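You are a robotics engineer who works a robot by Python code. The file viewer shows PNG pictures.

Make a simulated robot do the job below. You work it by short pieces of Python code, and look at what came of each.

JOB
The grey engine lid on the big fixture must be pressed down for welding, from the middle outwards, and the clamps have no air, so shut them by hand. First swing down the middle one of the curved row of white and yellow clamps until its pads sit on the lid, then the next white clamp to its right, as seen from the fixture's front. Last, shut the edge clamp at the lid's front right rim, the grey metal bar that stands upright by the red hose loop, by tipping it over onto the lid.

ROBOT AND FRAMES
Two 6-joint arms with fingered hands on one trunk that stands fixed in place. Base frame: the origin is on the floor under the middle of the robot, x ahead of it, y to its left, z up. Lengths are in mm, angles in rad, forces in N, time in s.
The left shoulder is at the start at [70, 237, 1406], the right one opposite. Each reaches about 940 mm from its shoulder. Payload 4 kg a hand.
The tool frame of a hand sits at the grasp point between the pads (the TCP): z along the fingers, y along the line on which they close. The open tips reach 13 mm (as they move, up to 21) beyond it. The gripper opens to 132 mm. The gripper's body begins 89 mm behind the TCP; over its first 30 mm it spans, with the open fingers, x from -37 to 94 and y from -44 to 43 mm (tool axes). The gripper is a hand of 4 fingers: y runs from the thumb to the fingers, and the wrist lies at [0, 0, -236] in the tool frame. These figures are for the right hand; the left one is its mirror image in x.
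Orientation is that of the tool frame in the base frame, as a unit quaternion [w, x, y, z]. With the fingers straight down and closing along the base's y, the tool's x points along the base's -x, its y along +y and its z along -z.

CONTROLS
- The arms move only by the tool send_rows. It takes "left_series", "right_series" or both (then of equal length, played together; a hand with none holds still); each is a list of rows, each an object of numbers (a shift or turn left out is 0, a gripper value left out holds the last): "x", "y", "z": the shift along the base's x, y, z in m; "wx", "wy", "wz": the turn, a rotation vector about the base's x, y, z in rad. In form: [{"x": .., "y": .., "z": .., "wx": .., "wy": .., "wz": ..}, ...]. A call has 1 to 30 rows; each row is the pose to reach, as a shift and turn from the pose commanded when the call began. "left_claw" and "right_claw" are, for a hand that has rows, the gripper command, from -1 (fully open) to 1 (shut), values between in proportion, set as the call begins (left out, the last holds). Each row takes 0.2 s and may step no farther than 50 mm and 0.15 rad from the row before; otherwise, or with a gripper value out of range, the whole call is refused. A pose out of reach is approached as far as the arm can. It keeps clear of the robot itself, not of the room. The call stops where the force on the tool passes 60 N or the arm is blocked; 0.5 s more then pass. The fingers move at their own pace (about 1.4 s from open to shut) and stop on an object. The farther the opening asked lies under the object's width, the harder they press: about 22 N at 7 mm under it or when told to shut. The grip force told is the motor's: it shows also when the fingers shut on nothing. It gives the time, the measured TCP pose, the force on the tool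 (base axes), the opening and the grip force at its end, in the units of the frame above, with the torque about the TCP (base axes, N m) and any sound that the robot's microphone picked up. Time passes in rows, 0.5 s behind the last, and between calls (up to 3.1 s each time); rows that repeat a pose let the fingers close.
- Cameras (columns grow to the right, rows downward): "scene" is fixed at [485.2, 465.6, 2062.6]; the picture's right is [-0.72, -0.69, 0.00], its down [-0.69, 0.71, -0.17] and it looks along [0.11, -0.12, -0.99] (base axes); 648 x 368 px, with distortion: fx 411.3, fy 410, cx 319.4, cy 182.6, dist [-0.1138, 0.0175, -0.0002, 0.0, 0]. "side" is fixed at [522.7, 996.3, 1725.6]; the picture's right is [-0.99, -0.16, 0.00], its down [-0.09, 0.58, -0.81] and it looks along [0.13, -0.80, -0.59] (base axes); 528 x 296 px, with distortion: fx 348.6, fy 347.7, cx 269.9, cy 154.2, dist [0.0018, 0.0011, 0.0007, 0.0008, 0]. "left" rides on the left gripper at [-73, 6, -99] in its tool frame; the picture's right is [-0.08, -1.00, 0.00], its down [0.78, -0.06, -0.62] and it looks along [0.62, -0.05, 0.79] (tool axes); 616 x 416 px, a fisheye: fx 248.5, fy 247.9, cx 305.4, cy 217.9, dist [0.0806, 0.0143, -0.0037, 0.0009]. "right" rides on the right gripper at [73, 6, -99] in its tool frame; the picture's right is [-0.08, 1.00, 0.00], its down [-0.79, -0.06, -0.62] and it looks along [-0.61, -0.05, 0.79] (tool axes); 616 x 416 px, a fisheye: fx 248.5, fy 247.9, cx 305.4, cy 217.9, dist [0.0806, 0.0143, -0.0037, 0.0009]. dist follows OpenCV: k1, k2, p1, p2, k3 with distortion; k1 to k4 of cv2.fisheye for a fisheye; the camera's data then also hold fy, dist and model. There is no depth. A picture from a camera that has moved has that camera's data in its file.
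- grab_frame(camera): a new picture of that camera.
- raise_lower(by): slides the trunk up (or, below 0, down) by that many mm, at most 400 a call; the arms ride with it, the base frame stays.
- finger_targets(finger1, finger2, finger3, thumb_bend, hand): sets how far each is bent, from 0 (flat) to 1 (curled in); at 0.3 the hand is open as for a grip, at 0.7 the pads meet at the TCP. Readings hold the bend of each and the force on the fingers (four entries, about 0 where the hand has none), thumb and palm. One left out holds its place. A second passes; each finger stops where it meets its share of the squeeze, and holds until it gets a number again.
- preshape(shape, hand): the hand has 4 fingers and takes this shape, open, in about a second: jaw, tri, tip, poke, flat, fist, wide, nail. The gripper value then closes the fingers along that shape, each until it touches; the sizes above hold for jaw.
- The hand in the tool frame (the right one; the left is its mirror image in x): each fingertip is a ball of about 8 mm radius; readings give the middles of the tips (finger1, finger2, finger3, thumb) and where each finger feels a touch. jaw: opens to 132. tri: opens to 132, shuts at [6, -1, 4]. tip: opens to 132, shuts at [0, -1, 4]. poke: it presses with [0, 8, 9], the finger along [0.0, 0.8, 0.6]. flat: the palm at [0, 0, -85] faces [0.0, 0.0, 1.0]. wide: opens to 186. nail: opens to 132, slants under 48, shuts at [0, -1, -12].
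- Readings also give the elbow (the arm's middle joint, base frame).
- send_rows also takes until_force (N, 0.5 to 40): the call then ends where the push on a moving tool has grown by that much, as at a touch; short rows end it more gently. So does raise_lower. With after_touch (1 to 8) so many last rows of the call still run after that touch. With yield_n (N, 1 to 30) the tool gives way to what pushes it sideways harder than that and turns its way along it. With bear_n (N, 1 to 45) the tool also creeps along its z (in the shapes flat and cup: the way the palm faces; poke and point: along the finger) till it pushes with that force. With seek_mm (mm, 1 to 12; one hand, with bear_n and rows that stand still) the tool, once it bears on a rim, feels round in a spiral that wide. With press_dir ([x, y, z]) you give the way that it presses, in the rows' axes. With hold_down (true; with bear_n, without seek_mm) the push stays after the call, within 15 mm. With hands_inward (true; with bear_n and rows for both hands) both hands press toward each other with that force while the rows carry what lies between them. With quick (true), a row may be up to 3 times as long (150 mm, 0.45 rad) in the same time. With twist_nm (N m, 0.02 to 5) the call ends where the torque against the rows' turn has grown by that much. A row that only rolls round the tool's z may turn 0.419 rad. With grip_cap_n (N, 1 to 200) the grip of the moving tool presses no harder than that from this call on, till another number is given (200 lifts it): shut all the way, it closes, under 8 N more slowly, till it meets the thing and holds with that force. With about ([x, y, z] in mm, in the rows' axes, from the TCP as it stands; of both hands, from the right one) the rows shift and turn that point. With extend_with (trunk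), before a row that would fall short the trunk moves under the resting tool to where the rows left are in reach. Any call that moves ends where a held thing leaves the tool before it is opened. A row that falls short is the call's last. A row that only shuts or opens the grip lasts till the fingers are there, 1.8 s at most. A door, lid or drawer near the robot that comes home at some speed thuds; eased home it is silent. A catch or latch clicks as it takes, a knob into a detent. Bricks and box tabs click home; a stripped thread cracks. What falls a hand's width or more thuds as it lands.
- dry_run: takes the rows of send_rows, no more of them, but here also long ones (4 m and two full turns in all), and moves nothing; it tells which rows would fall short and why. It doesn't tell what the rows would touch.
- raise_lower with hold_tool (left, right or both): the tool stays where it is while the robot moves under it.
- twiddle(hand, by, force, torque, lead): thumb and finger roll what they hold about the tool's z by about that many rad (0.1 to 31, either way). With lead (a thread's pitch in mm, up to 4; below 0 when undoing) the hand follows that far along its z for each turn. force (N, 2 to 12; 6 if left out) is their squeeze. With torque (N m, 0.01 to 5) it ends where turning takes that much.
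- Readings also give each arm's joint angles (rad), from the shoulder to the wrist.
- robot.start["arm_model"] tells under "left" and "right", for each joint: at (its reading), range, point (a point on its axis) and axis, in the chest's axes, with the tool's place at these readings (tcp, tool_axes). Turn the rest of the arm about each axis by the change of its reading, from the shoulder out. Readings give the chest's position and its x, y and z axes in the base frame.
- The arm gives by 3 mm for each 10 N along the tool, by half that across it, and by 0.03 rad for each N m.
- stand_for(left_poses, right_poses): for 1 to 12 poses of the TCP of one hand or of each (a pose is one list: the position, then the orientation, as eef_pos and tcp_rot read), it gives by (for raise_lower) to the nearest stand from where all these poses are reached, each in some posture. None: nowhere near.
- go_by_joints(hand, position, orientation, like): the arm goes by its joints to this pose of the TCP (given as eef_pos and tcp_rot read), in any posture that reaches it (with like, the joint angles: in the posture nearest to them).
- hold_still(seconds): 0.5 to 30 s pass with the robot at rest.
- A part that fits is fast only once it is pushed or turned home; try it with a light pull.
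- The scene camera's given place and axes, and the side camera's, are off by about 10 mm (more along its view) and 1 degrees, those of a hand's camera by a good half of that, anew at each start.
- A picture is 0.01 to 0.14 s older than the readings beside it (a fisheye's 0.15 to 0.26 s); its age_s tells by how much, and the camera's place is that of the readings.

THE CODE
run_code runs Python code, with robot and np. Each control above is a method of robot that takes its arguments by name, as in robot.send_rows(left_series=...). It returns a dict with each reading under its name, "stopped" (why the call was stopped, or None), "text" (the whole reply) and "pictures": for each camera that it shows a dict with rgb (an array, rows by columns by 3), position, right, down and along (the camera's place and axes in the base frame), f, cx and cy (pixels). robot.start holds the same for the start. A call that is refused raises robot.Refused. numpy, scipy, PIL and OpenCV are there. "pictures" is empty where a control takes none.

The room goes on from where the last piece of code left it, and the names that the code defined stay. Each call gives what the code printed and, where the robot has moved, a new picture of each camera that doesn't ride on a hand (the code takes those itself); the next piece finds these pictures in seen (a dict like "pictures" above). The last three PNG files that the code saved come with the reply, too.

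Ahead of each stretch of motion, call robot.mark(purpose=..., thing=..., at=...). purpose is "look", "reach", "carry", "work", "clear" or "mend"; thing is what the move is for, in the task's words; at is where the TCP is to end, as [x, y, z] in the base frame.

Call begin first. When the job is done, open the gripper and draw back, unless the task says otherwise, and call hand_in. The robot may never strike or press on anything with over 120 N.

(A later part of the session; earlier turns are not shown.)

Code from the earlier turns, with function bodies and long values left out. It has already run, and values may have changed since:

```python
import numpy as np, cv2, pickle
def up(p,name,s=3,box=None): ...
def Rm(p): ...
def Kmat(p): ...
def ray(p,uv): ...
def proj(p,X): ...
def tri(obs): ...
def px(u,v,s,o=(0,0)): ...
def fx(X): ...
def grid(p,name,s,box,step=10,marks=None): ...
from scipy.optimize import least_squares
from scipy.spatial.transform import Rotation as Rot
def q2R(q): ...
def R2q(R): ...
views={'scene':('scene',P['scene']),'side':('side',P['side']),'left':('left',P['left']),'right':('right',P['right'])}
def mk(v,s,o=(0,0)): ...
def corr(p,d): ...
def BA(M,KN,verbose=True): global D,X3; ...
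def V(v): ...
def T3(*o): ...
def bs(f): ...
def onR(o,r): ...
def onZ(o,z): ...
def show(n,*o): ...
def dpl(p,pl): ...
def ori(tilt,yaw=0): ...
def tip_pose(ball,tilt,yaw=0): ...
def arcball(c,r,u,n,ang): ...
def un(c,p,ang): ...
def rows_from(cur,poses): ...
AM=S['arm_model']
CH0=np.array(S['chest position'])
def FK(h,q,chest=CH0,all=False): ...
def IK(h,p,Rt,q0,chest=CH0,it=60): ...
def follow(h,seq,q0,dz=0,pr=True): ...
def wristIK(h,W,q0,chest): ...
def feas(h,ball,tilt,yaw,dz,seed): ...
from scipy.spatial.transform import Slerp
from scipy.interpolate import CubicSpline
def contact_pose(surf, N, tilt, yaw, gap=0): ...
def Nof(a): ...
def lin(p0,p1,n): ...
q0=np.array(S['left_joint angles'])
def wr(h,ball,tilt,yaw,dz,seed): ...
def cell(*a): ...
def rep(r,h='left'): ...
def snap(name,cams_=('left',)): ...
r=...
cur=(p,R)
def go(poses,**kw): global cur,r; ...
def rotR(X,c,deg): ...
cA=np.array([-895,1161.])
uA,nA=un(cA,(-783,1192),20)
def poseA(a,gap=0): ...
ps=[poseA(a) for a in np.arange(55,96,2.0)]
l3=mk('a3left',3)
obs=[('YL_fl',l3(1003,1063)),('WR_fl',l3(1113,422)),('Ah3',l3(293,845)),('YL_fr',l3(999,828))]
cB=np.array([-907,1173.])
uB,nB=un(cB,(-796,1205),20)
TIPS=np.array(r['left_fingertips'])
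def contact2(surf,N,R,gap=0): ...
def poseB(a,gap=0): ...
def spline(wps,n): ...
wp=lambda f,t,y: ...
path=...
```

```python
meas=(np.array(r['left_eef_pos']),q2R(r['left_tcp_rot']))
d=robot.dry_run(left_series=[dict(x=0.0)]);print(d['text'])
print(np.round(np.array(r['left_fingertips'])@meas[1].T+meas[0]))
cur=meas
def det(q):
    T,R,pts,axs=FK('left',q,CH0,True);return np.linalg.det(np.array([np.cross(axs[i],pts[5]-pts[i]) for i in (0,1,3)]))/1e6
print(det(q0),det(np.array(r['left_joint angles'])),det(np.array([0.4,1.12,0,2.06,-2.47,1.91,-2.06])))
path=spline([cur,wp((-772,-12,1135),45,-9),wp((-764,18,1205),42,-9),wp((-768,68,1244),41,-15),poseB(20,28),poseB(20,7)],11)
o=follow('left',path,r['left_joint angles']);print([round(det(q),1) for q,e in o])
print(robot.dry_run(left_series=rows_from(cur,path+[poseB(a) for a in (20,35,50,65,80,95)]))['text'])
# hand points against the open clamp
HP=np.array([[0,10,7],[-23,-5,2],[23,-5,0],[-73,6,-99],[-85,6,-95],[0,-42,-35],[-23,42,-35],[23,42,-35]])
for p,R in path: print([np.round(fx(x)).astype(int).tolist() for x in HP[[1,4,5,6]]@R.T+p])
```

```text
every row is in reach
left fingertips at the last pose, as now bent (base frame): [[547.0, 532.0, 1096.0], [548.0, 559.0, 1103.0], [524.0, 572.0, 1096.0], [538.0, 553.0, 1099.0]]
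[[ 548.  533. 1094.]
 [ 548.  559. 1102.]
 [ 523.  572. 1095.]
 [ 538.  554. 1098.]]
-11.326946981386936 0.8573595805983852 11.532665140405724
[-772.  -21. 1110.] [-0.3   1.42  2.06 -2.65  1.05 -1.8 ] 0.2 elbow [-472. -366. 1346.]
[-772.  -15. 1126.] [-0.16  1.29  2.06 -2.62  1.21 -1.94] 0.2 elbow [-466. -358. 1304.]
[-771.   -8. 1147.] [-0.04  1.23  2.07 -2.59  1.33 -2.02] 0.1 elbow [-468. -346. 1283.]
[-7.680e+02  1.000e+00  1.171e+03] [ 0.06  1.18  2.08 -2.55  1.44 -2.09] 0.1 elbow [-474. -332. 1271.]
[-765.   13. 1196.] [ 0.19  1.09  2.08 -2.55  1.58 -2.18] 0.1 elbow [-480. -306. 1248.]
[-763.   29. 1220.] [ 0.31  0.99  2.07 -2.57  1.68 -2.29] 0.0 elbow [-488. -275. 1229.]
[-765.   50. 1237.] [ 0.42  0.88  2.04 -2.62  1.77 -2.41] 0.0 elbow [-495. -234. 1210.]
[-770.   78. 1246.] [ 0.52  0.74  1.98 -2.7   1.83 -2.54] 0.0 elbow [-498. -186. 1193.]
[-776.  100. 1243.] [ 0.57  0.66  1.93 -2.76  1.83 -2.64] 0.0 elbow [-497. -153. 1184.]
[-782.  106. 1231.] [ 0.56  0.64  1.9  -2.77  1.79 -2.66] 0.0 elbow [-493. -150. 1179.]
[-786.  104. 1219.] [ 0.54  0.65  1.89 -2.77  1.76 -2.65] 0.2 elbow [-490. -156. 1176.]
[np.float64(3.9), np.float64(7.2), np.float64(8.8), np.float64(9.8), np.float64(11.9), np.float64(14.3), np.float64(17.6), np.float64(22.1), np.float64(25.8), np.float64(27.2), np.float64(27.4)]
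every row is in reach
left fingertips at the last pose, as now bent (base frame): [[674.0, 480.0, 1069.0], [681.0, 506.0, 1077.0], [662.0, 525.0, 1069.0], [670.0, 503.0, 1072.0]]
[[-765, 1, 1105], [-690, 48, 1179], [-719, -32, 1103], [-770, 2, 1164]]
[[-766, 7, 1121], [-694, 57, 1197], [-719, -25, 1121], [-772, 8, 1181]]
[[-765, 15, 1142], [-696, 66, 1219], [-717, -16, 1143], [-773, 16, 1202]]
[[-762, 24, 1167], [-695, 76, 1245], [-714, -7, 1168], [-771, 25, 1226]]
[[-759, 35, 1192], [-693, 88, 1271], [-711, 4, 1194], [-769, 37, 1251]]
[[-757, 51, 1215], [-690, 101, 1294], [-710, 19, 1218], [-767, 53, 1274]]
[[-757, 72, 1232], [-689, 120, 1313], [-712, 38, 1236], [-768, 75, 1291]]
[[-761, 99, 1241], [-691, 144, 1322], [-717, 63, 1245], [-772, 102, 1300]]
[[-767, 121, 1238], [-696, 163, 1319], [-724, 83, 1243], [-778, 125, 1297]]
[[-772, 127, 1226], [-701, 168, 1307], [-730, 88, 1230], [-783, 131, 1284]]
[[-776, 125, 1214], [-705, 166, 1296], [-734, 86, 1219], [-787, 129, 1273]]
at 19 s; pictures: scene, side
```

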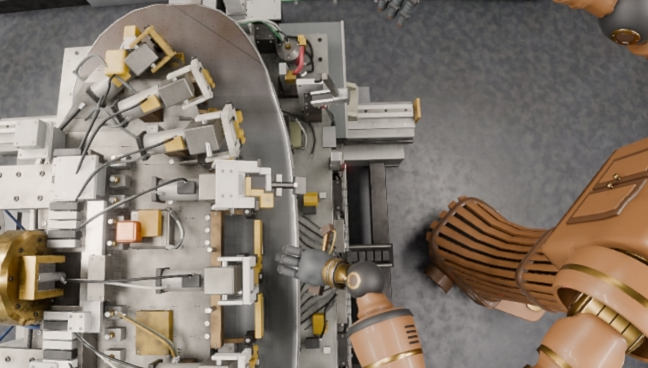

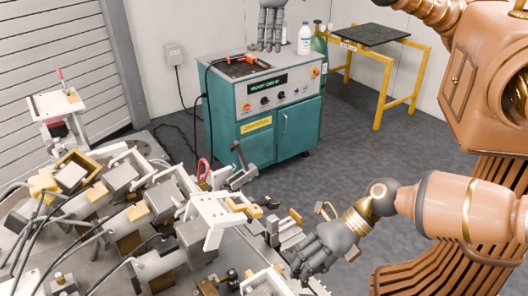

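```python
cur=(cur[0]+np.array([0,-0.5,1.3]),cur[1])
robot.mark(purpose='reach',thing='next white clamp to the right of the middle one',at=[float(v) for v in path[-1][0]])
go(path)
snap('b2',('left','side','scene'))
up(views['b2left'][1],'a.png',3)
grid(V('b2side'),'b.png',9,(160,130,370,296))
print(np.round(fx(cur[0]),1),proj(V('b2left'),X3['Byel'])*3,proj(V('b2left'),X3['Btip'])*3)
```

```text
stopped None t 22.5 tcp [-785.9  103.7 1219. ] F [ 0.5  0.4 -0.5] q [-0.565, 2.494, 0.0, 1.881, -1.96, 0.471, -1.468] chest [-0.8, -0.0, 1405.4]
    left_force: [-0.1, -0.6, -0.5]
    left_ft_torque: [0.01, 0.0, 0.0]
    left_grip_width: 0.0
    left_grasp_force: 22.6
    left_bend: [0.76, 0.68, 0.76, 0.72]
    left_finger forces: [0.1, 0.1, 0.0, 0.0, 0.0, 0.0]
    left_fingertips: [[-22.3, -4.8, 1.9], [0.1, 9.8, 6.9], [23.5, -5.3, 0.2], [0.5, -1.2, 1.0]]
    left joints allow a turn about the tool's z of: [1.571, -4.363]
[-785.7  104.2 1219.2] [[925.06257254 572.59619346]] [[1295.71882213  310.15202477]]
at 23 s; pictures: scene, side, a.png, b.png
```

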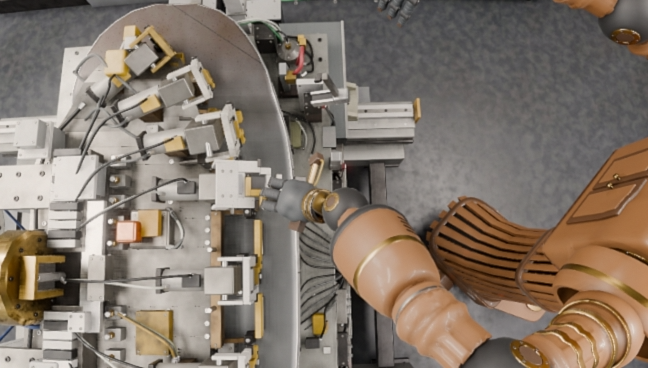

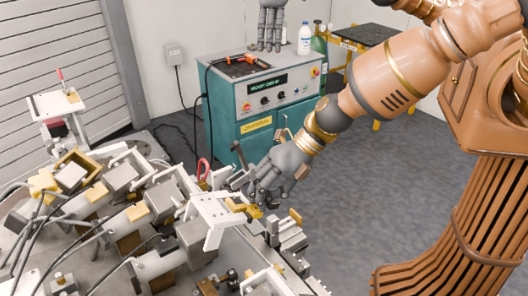

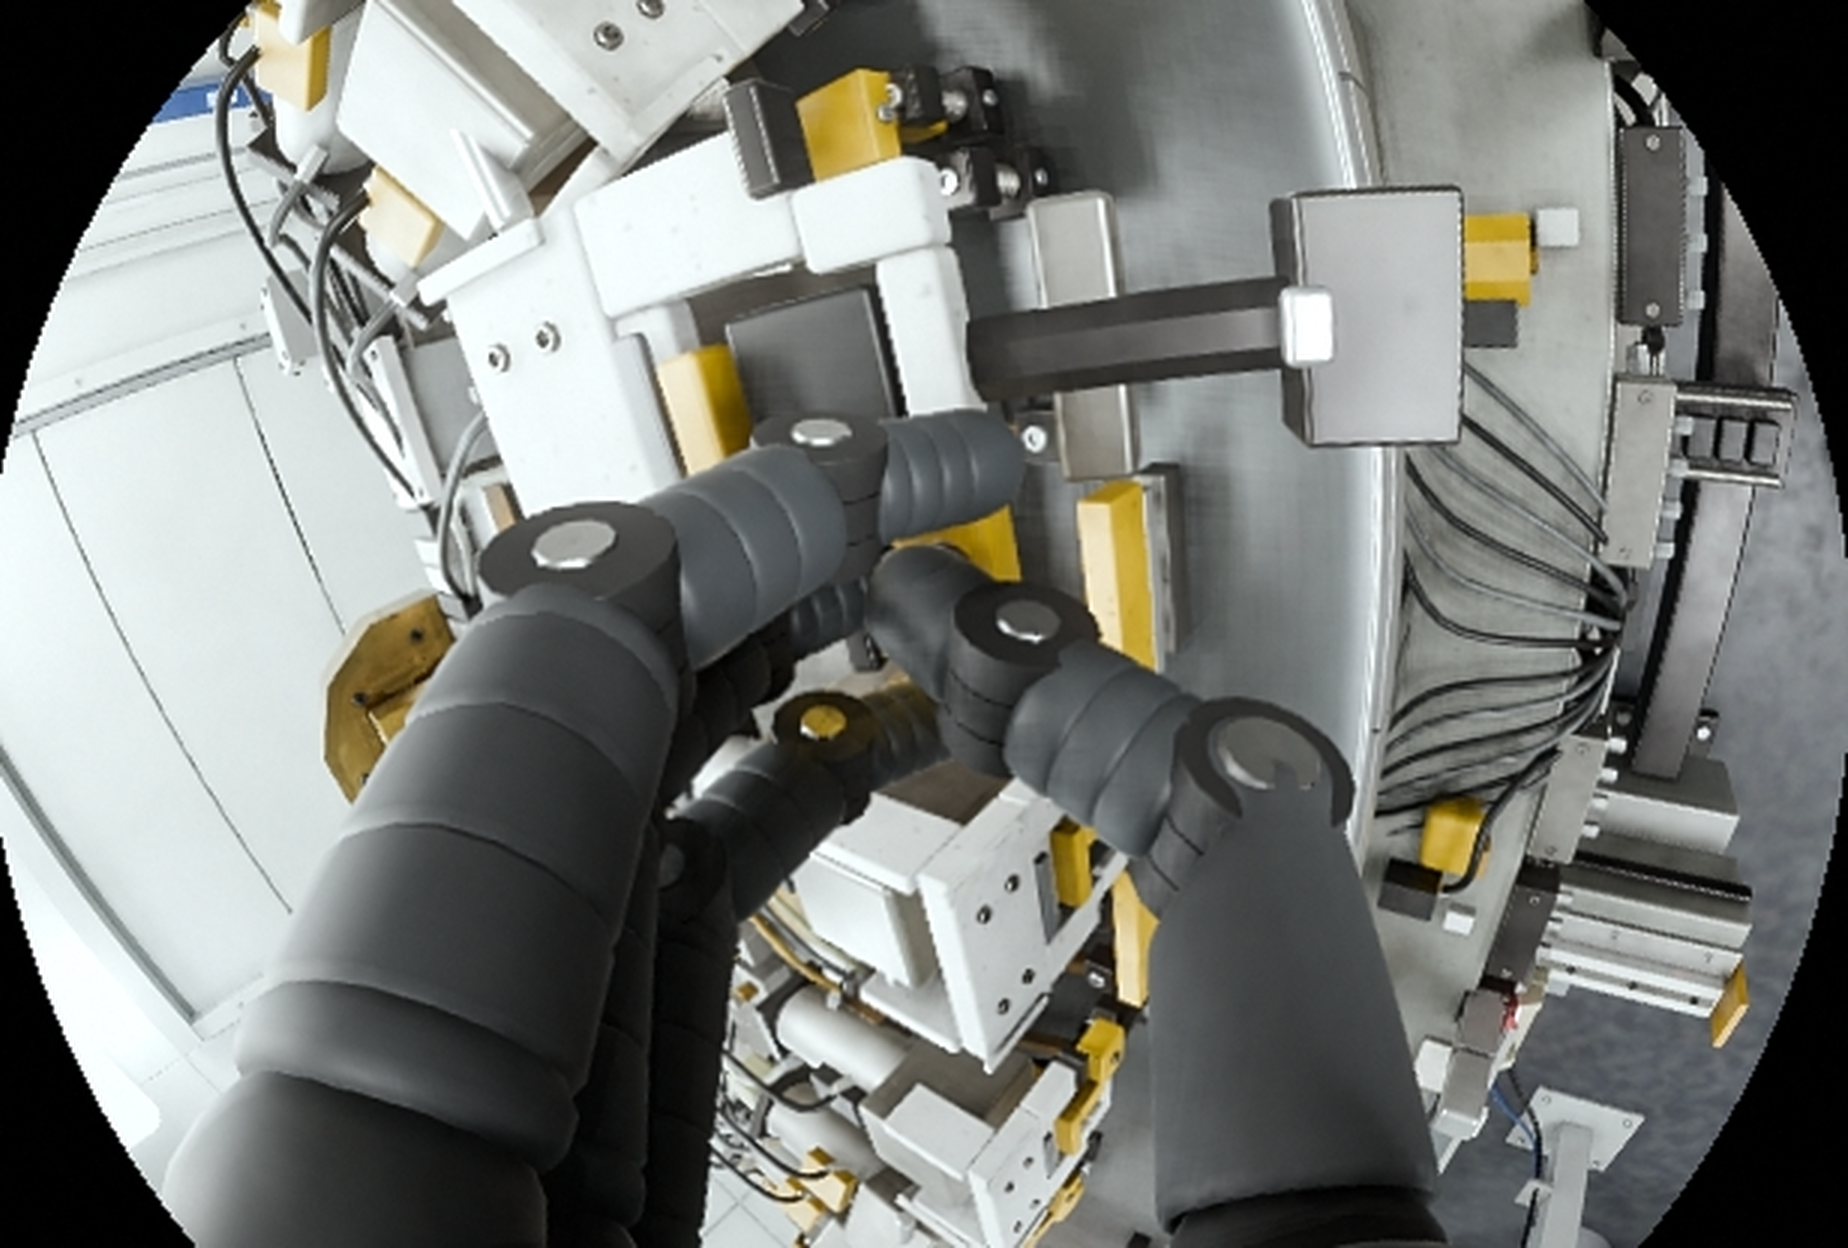

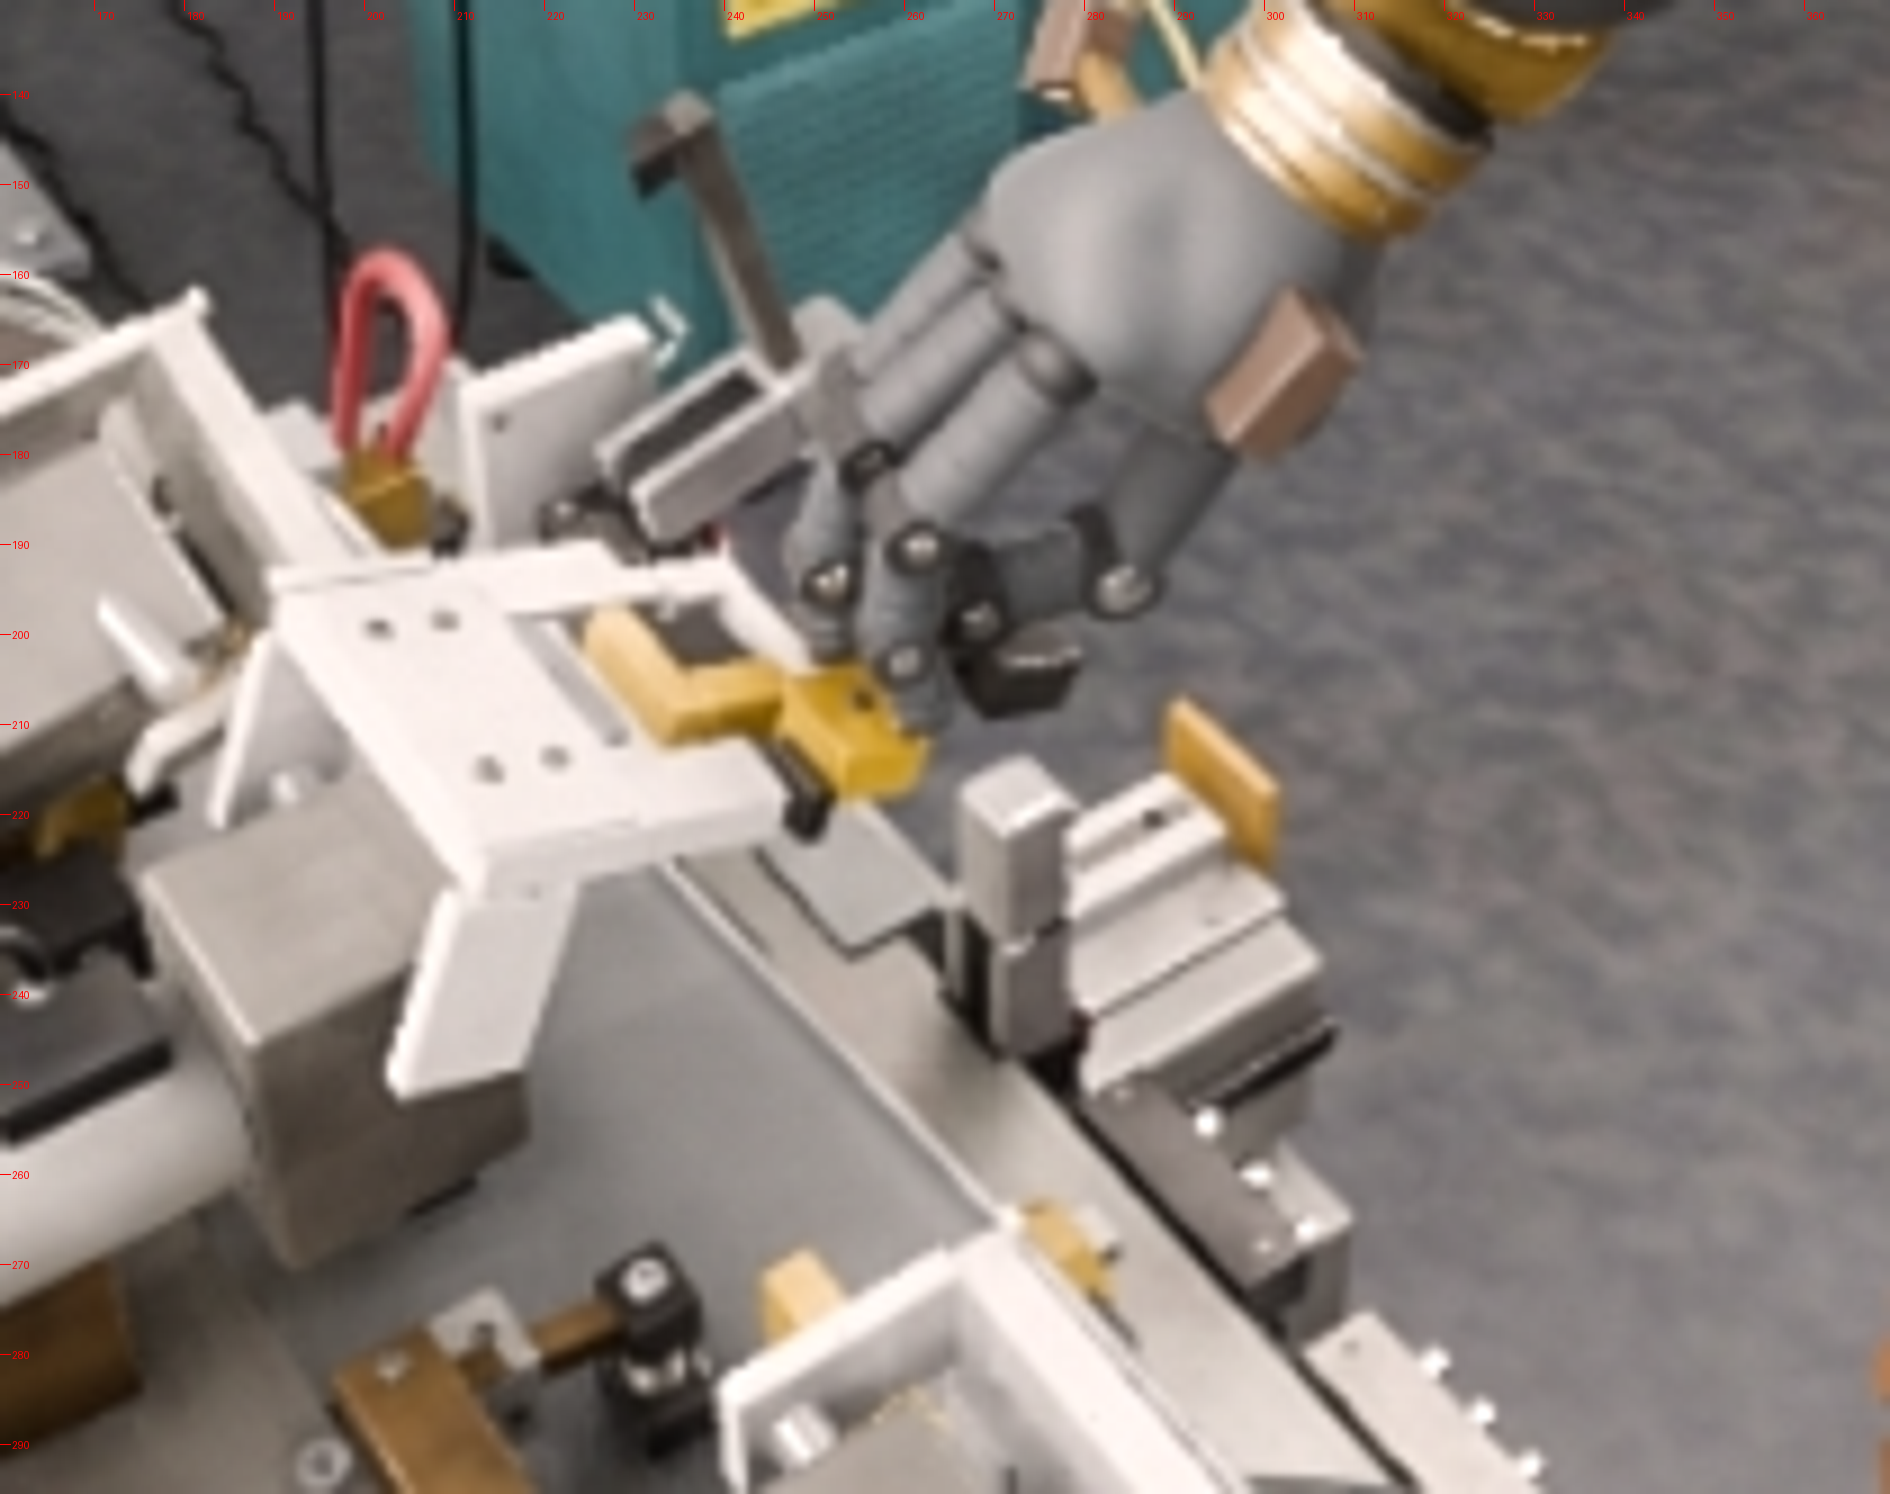

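```python
for dy,dt in ((9,11),(16,11),(20,13)):
    def poseB(a,gap=0,dy=dy,dt=dt): s=(a-20)/70;return contact2(arcball(cB,106,uB,nB,a),Nof(a),ori(40+dt*s,-19-dy*s),gap)
    print(dy,dt);o=follow('left',[poseB(a) for a in (20,35,50,65,80,95)],r['left_joint angles'])
    print(robot.dry_run(left_series=rows_from(cur,[poseB(a) for a in np.arange(20,96,5)]))['text'])
```

```text
9 11
[-788.  104. 1213.] [-0.58  2.49  1.88 -2.    0.47 -1.42] 0.0 elbow [-497. -149. 1627.]
[-781.  104. 1182.] [-0.64  2.47  1.92 -2.32  0.49 -1.16] 0.1 elbow [-510. -148. 1611.]
[-783.  104. 1151.] [-0.73  2.45  1.92 -2.59  0.51 -0.94] 0.0 elbow [-523. -141. 1591.]
[-792.  104. 1121.] [-0.83  2.45  1.88 -2.84  0.53 -0.74] 0.0 elbow [-536. -131. 1568.]
[-809.  103. 1094.] [-0.94  2.45  1.81 -2.86  0.54 -0.55] 60.4 elbow [-547. -118. 1544.]
[-832.  103. 1072.] [-1.04  2.46  1.73 -2.86  0.56 -0.39] 120.9 elbow [-556. -106. 1521.]
left hand would fall short: row 12, 13, 14, 15, 16 (row 12: joint 4 at its end (1 is at the shoulder); short by 12.0 mm and 0.035 rad; another posture of the arm reaches the last pose; with extend_with the robot looks for a place from which the rows are in reach)
left fingertips at the last pose, as now bent (base frame): [[674.0, 481.0, 1068.0], [681.0, 507.0, 1076.0], [662.0, 525.0, 1068.0], [670.0, 504.0, 1071.0]]
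16 11
[-788.  104. 1213.] [-0.58  2.49  1.88 -2.    0.47 -1.42] 0.0 elbow [-497. -149. 1627.]
[-782.  104. 1182.] [-0.64  2.45  1.92 -2.33  0.47 -1.19] 0.1 elbow [-510. -155. 1609.]
[-783.  104. 1151.] [-0.72  2.41  1.92 -2.63  0.48 -0.99] 0.1 elbow [-525. -155. 1586.]
[-792.  103. 1121.] [-0.82  2.39  1.87 -2.86  0.48 -0.78] 17.3 elbow [-538. -150. 1562.]
[-809.  103. 1094.] [-0.92  2.39  1.81 -2.86  0.49 -0.56] 107.4 elbow [-549. -141. 1539.]
[-832.  103. 1072.] [-1.02  2.39  1.74 -2.86  0.52 -0.35] 190.3 elbow [-557. -131. 1516.]
left hand would fall short: row 11, 12, 13, 14, 15, 16 (row 11: joint 4 at its end (1 is at the shoulder); short by 13.0 mm and 0.035 rad; another posture of the arm reaches the last pose; with extend_with the robot looks for a place from which the rows are in reach)
left fingertips at the last pose, as now bent (base frame): [[671.0, 481.0, 1068.0], [682.0, 506.0, 1076.0], [665.0, 527.0, 1068.0], [670.0, 504.0, 1071.0]]
20 13
[-788.  104. 1213.] [-0.58  2.49  1.88 -2.    0.47 -1.42] 0.0 elbow [-497. -149. 1627.]
[-782.  104. 1182.] [-0.64  2.44  1.92 -2.36  0.47 -1.19] 0.0 elbow [-511. -159. 1607.]
[-783.  103. 1151.] [-0.71  2.38  1.92 -2.69  0.48 -0.98] 0.1 elbow [-526. -163. 1582.]
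[-793.  103. 1121.] [-0.81  2.35  1.88 -2.86  0.48 -0.76] 47.7 elbow [-539. -161. 1557.]
[-810.  103. 1094.] [-0.92  2.35  1.82 -2.86  0.5  -0.52] 150.2 elbow [-550. -154. 1533.]
[-833.  102. 1072.] [-1.02  2.34  1.76 -2.86  0.56 -0.31] 240.8 elbow [-559. -147. 1510.]
left hand would fall short: row 10, 11, 12, 13, 14, 15, 16 (row 10: joint 4 at its end (1 is at the shoulder); short by 12.0 mm and 0.035 rad; another posture of the arm reaches the last pose; with extend_with the robot looks for a place from which the rows are in reach)
left fingertips at the last pose, as now bent (base frame): [[669.0, 482.0, 1068.0], [682.0, 506.0, 1076.0], [667.0, 528.0, 1068.0], [670.0, 505.0, 1071.0]]
at 26 s; pictures: scene, side
```

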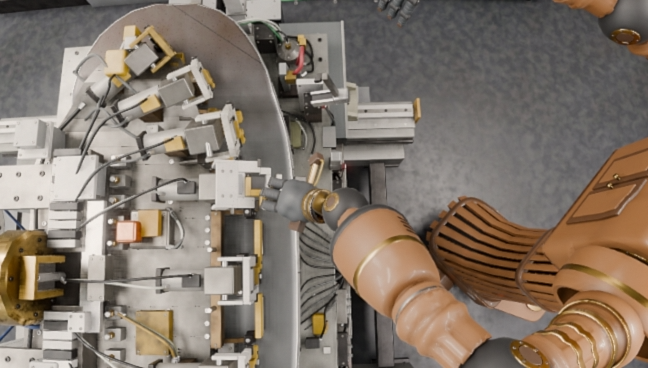

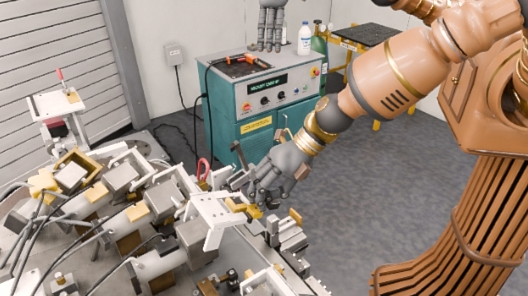

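```python
rg=np.array(AM['left']['range'])
for te in (35,40,45,50,55,60):
    row=[]
    for ye in (-8,-12,-16,-20,-24):
        def poseB(a,gap=0): s=(a-20)/75;return contact2(arcball(cB,106,uB,nB,a),Nof(a),ori(40+(te-40)*s,-19+(ye+19)*s),gap)
        o=follow('left',[poseB(a) for a in (20,35,50,65,80,95)],r['left_joint angles'],pr=False)
        Q=np.array([q for q,e in o]);e=max(e for q,e in o)
        m=np.minimum(Q-rg[:,0],rg[:,1]-Q).min(0)[[0,1,4]]
        row.append('%s e%3d q5 %.2f'%(np.round(m,2),e,Q[:,5].min()))
    print(te,' | '.join(row))
```

```text
35 [0.13 0.   0.71] e 45 q5 0.34 | [0.14 0.   0.67] e 30 q5 0.31 | [0.15 0.   0.64] e 15 q5 0.28 | [0.15 0.   0.61] e  1 q5 0.24 | [0.16 0.03 0.57] e  0 q5 0.20
40 [0.12 0.   0.53] e 48 q5 0.42 | [0.13 0.   0.47] e 30 q5 0.39 | [0.14 0.   0.38] e 12 q5 0.36 | [0.15 0.01 0.28] e  0 q5 0.33 | [0.15 0.04 0.17] e  0 q5 0.29
45 [0.1  0.   0.37] e 53 q5 0.47 | [0.11 0.   0.26] e 32 q5 0.47 | [0.12 0.   0.16] e 12 q5 0.47 | [0.13 0.02 0.05] e  0 q5 0.44 | [0.14 0.05 0.  ] e 20 q5 0.41
50 [0.07 0.   0.24] e 60 q5 0.47 | [0.09 0.   0.13] e 36 q5 0.47 | [0.1  0.   0.02] e 13 q5 0.47 | [0.11 0.02 0.  ] e 29 q5 0.47 | [0.11 0.06 0.  ] e 66 q5 0.47
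55 [0.04 0.   0.15] e 69 q5 0.47 | [0.05 0.   0.04] e 43 q5 0.47 | [0.06 0.   0.  ] e 41 q5 0.47 | [0.07 0.01 0.  ] e 61 q5 0.47 | [0.08 0.06 0.  ] e 98 q5 0.47
60 [0.   0.   0.09] e 80 q5 0.47 | [0.01 0.   0.  ] e 60 q5 0.47 | [0.02 0.   0.  ] e 70 q5 0.47 | [0.03 0.   0.  ] e 85 q5 0.47 | [0.04 0.05 0.  ] e122 q5 0.47
at 26 s; pictures: none, as the robot has not moved
```

```python
def poseB(a,gap=0): s=(a-20)/75;return contact2(arcball(cB,106,uB,nB,a),Nof(a),ori(40+1.5*s,-19-4*s),gap)
ps=[poseB(20,2)]+[poseB(a) for a in np.linspace(21.5,93,29)]
d=robot.dry_run(left_series=rows_from(cur,ps));print(d['text'])
if 'every row is in reach' in d['text']:
    robot.mark(purpose='work',thing='next white clamp to the right: swing it down onto the lid',at=[float(v) for v in poseB(88)[0]])
    go(ps,until_force=18)
    snap('b3',('left','side','scene'))
    up(views['b3left'][1],'a.png',3)
    grid(V('b3side'),'b.png',9,(160,130,370,296))
    grid(V('b3scene'),'c.png',7,(180,130,340,368))
```

```text
every row is in reach
left fingertips at the last pose, as now bent (base frame): [[673.0, 478.0, 1072.0], [679.0, 505.0, 1077.0], [656.0, 521.0, 1072.0], [667.0, 500.0, 1075.0]]
stopped None t 35.0 tcp [-822.9  103.4 1076.3] F [ 7.6 -0.4  2.6] q [-0.986, 2.527, 0.0, 1.667, -2.716, 0.346, -0.742] chest [-0.6, -0.9, 1404.7]
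    left_force: [-5.8, -5.0, 2.6]
    left_ft_torque: [0.09, -0.1, 0.02]
    left_grip_width: 0.0
    left_grasp_force: 22.1
    left_bend: [0.75, 0.69, 0.76, 0.72]
    left_finger forces: [0.0, 0.0, 2.3, 0.0, 0.1, 0.1]
    left_fingertips: [[-23.7, -3.4, 1.7], [0.8, 9.5, 7.5], [23.5, -5.3, 0.2], [0.5, -1.2, 1.0]]
    left_touch: [-, -, [21.5, 19.5, -4.5], -]
    left joints allow a turn about the tool's z of: [2.269, -3.665]
    heard: click
at 36 s; pictures: scene, side, a.png, b.png, c.png
```

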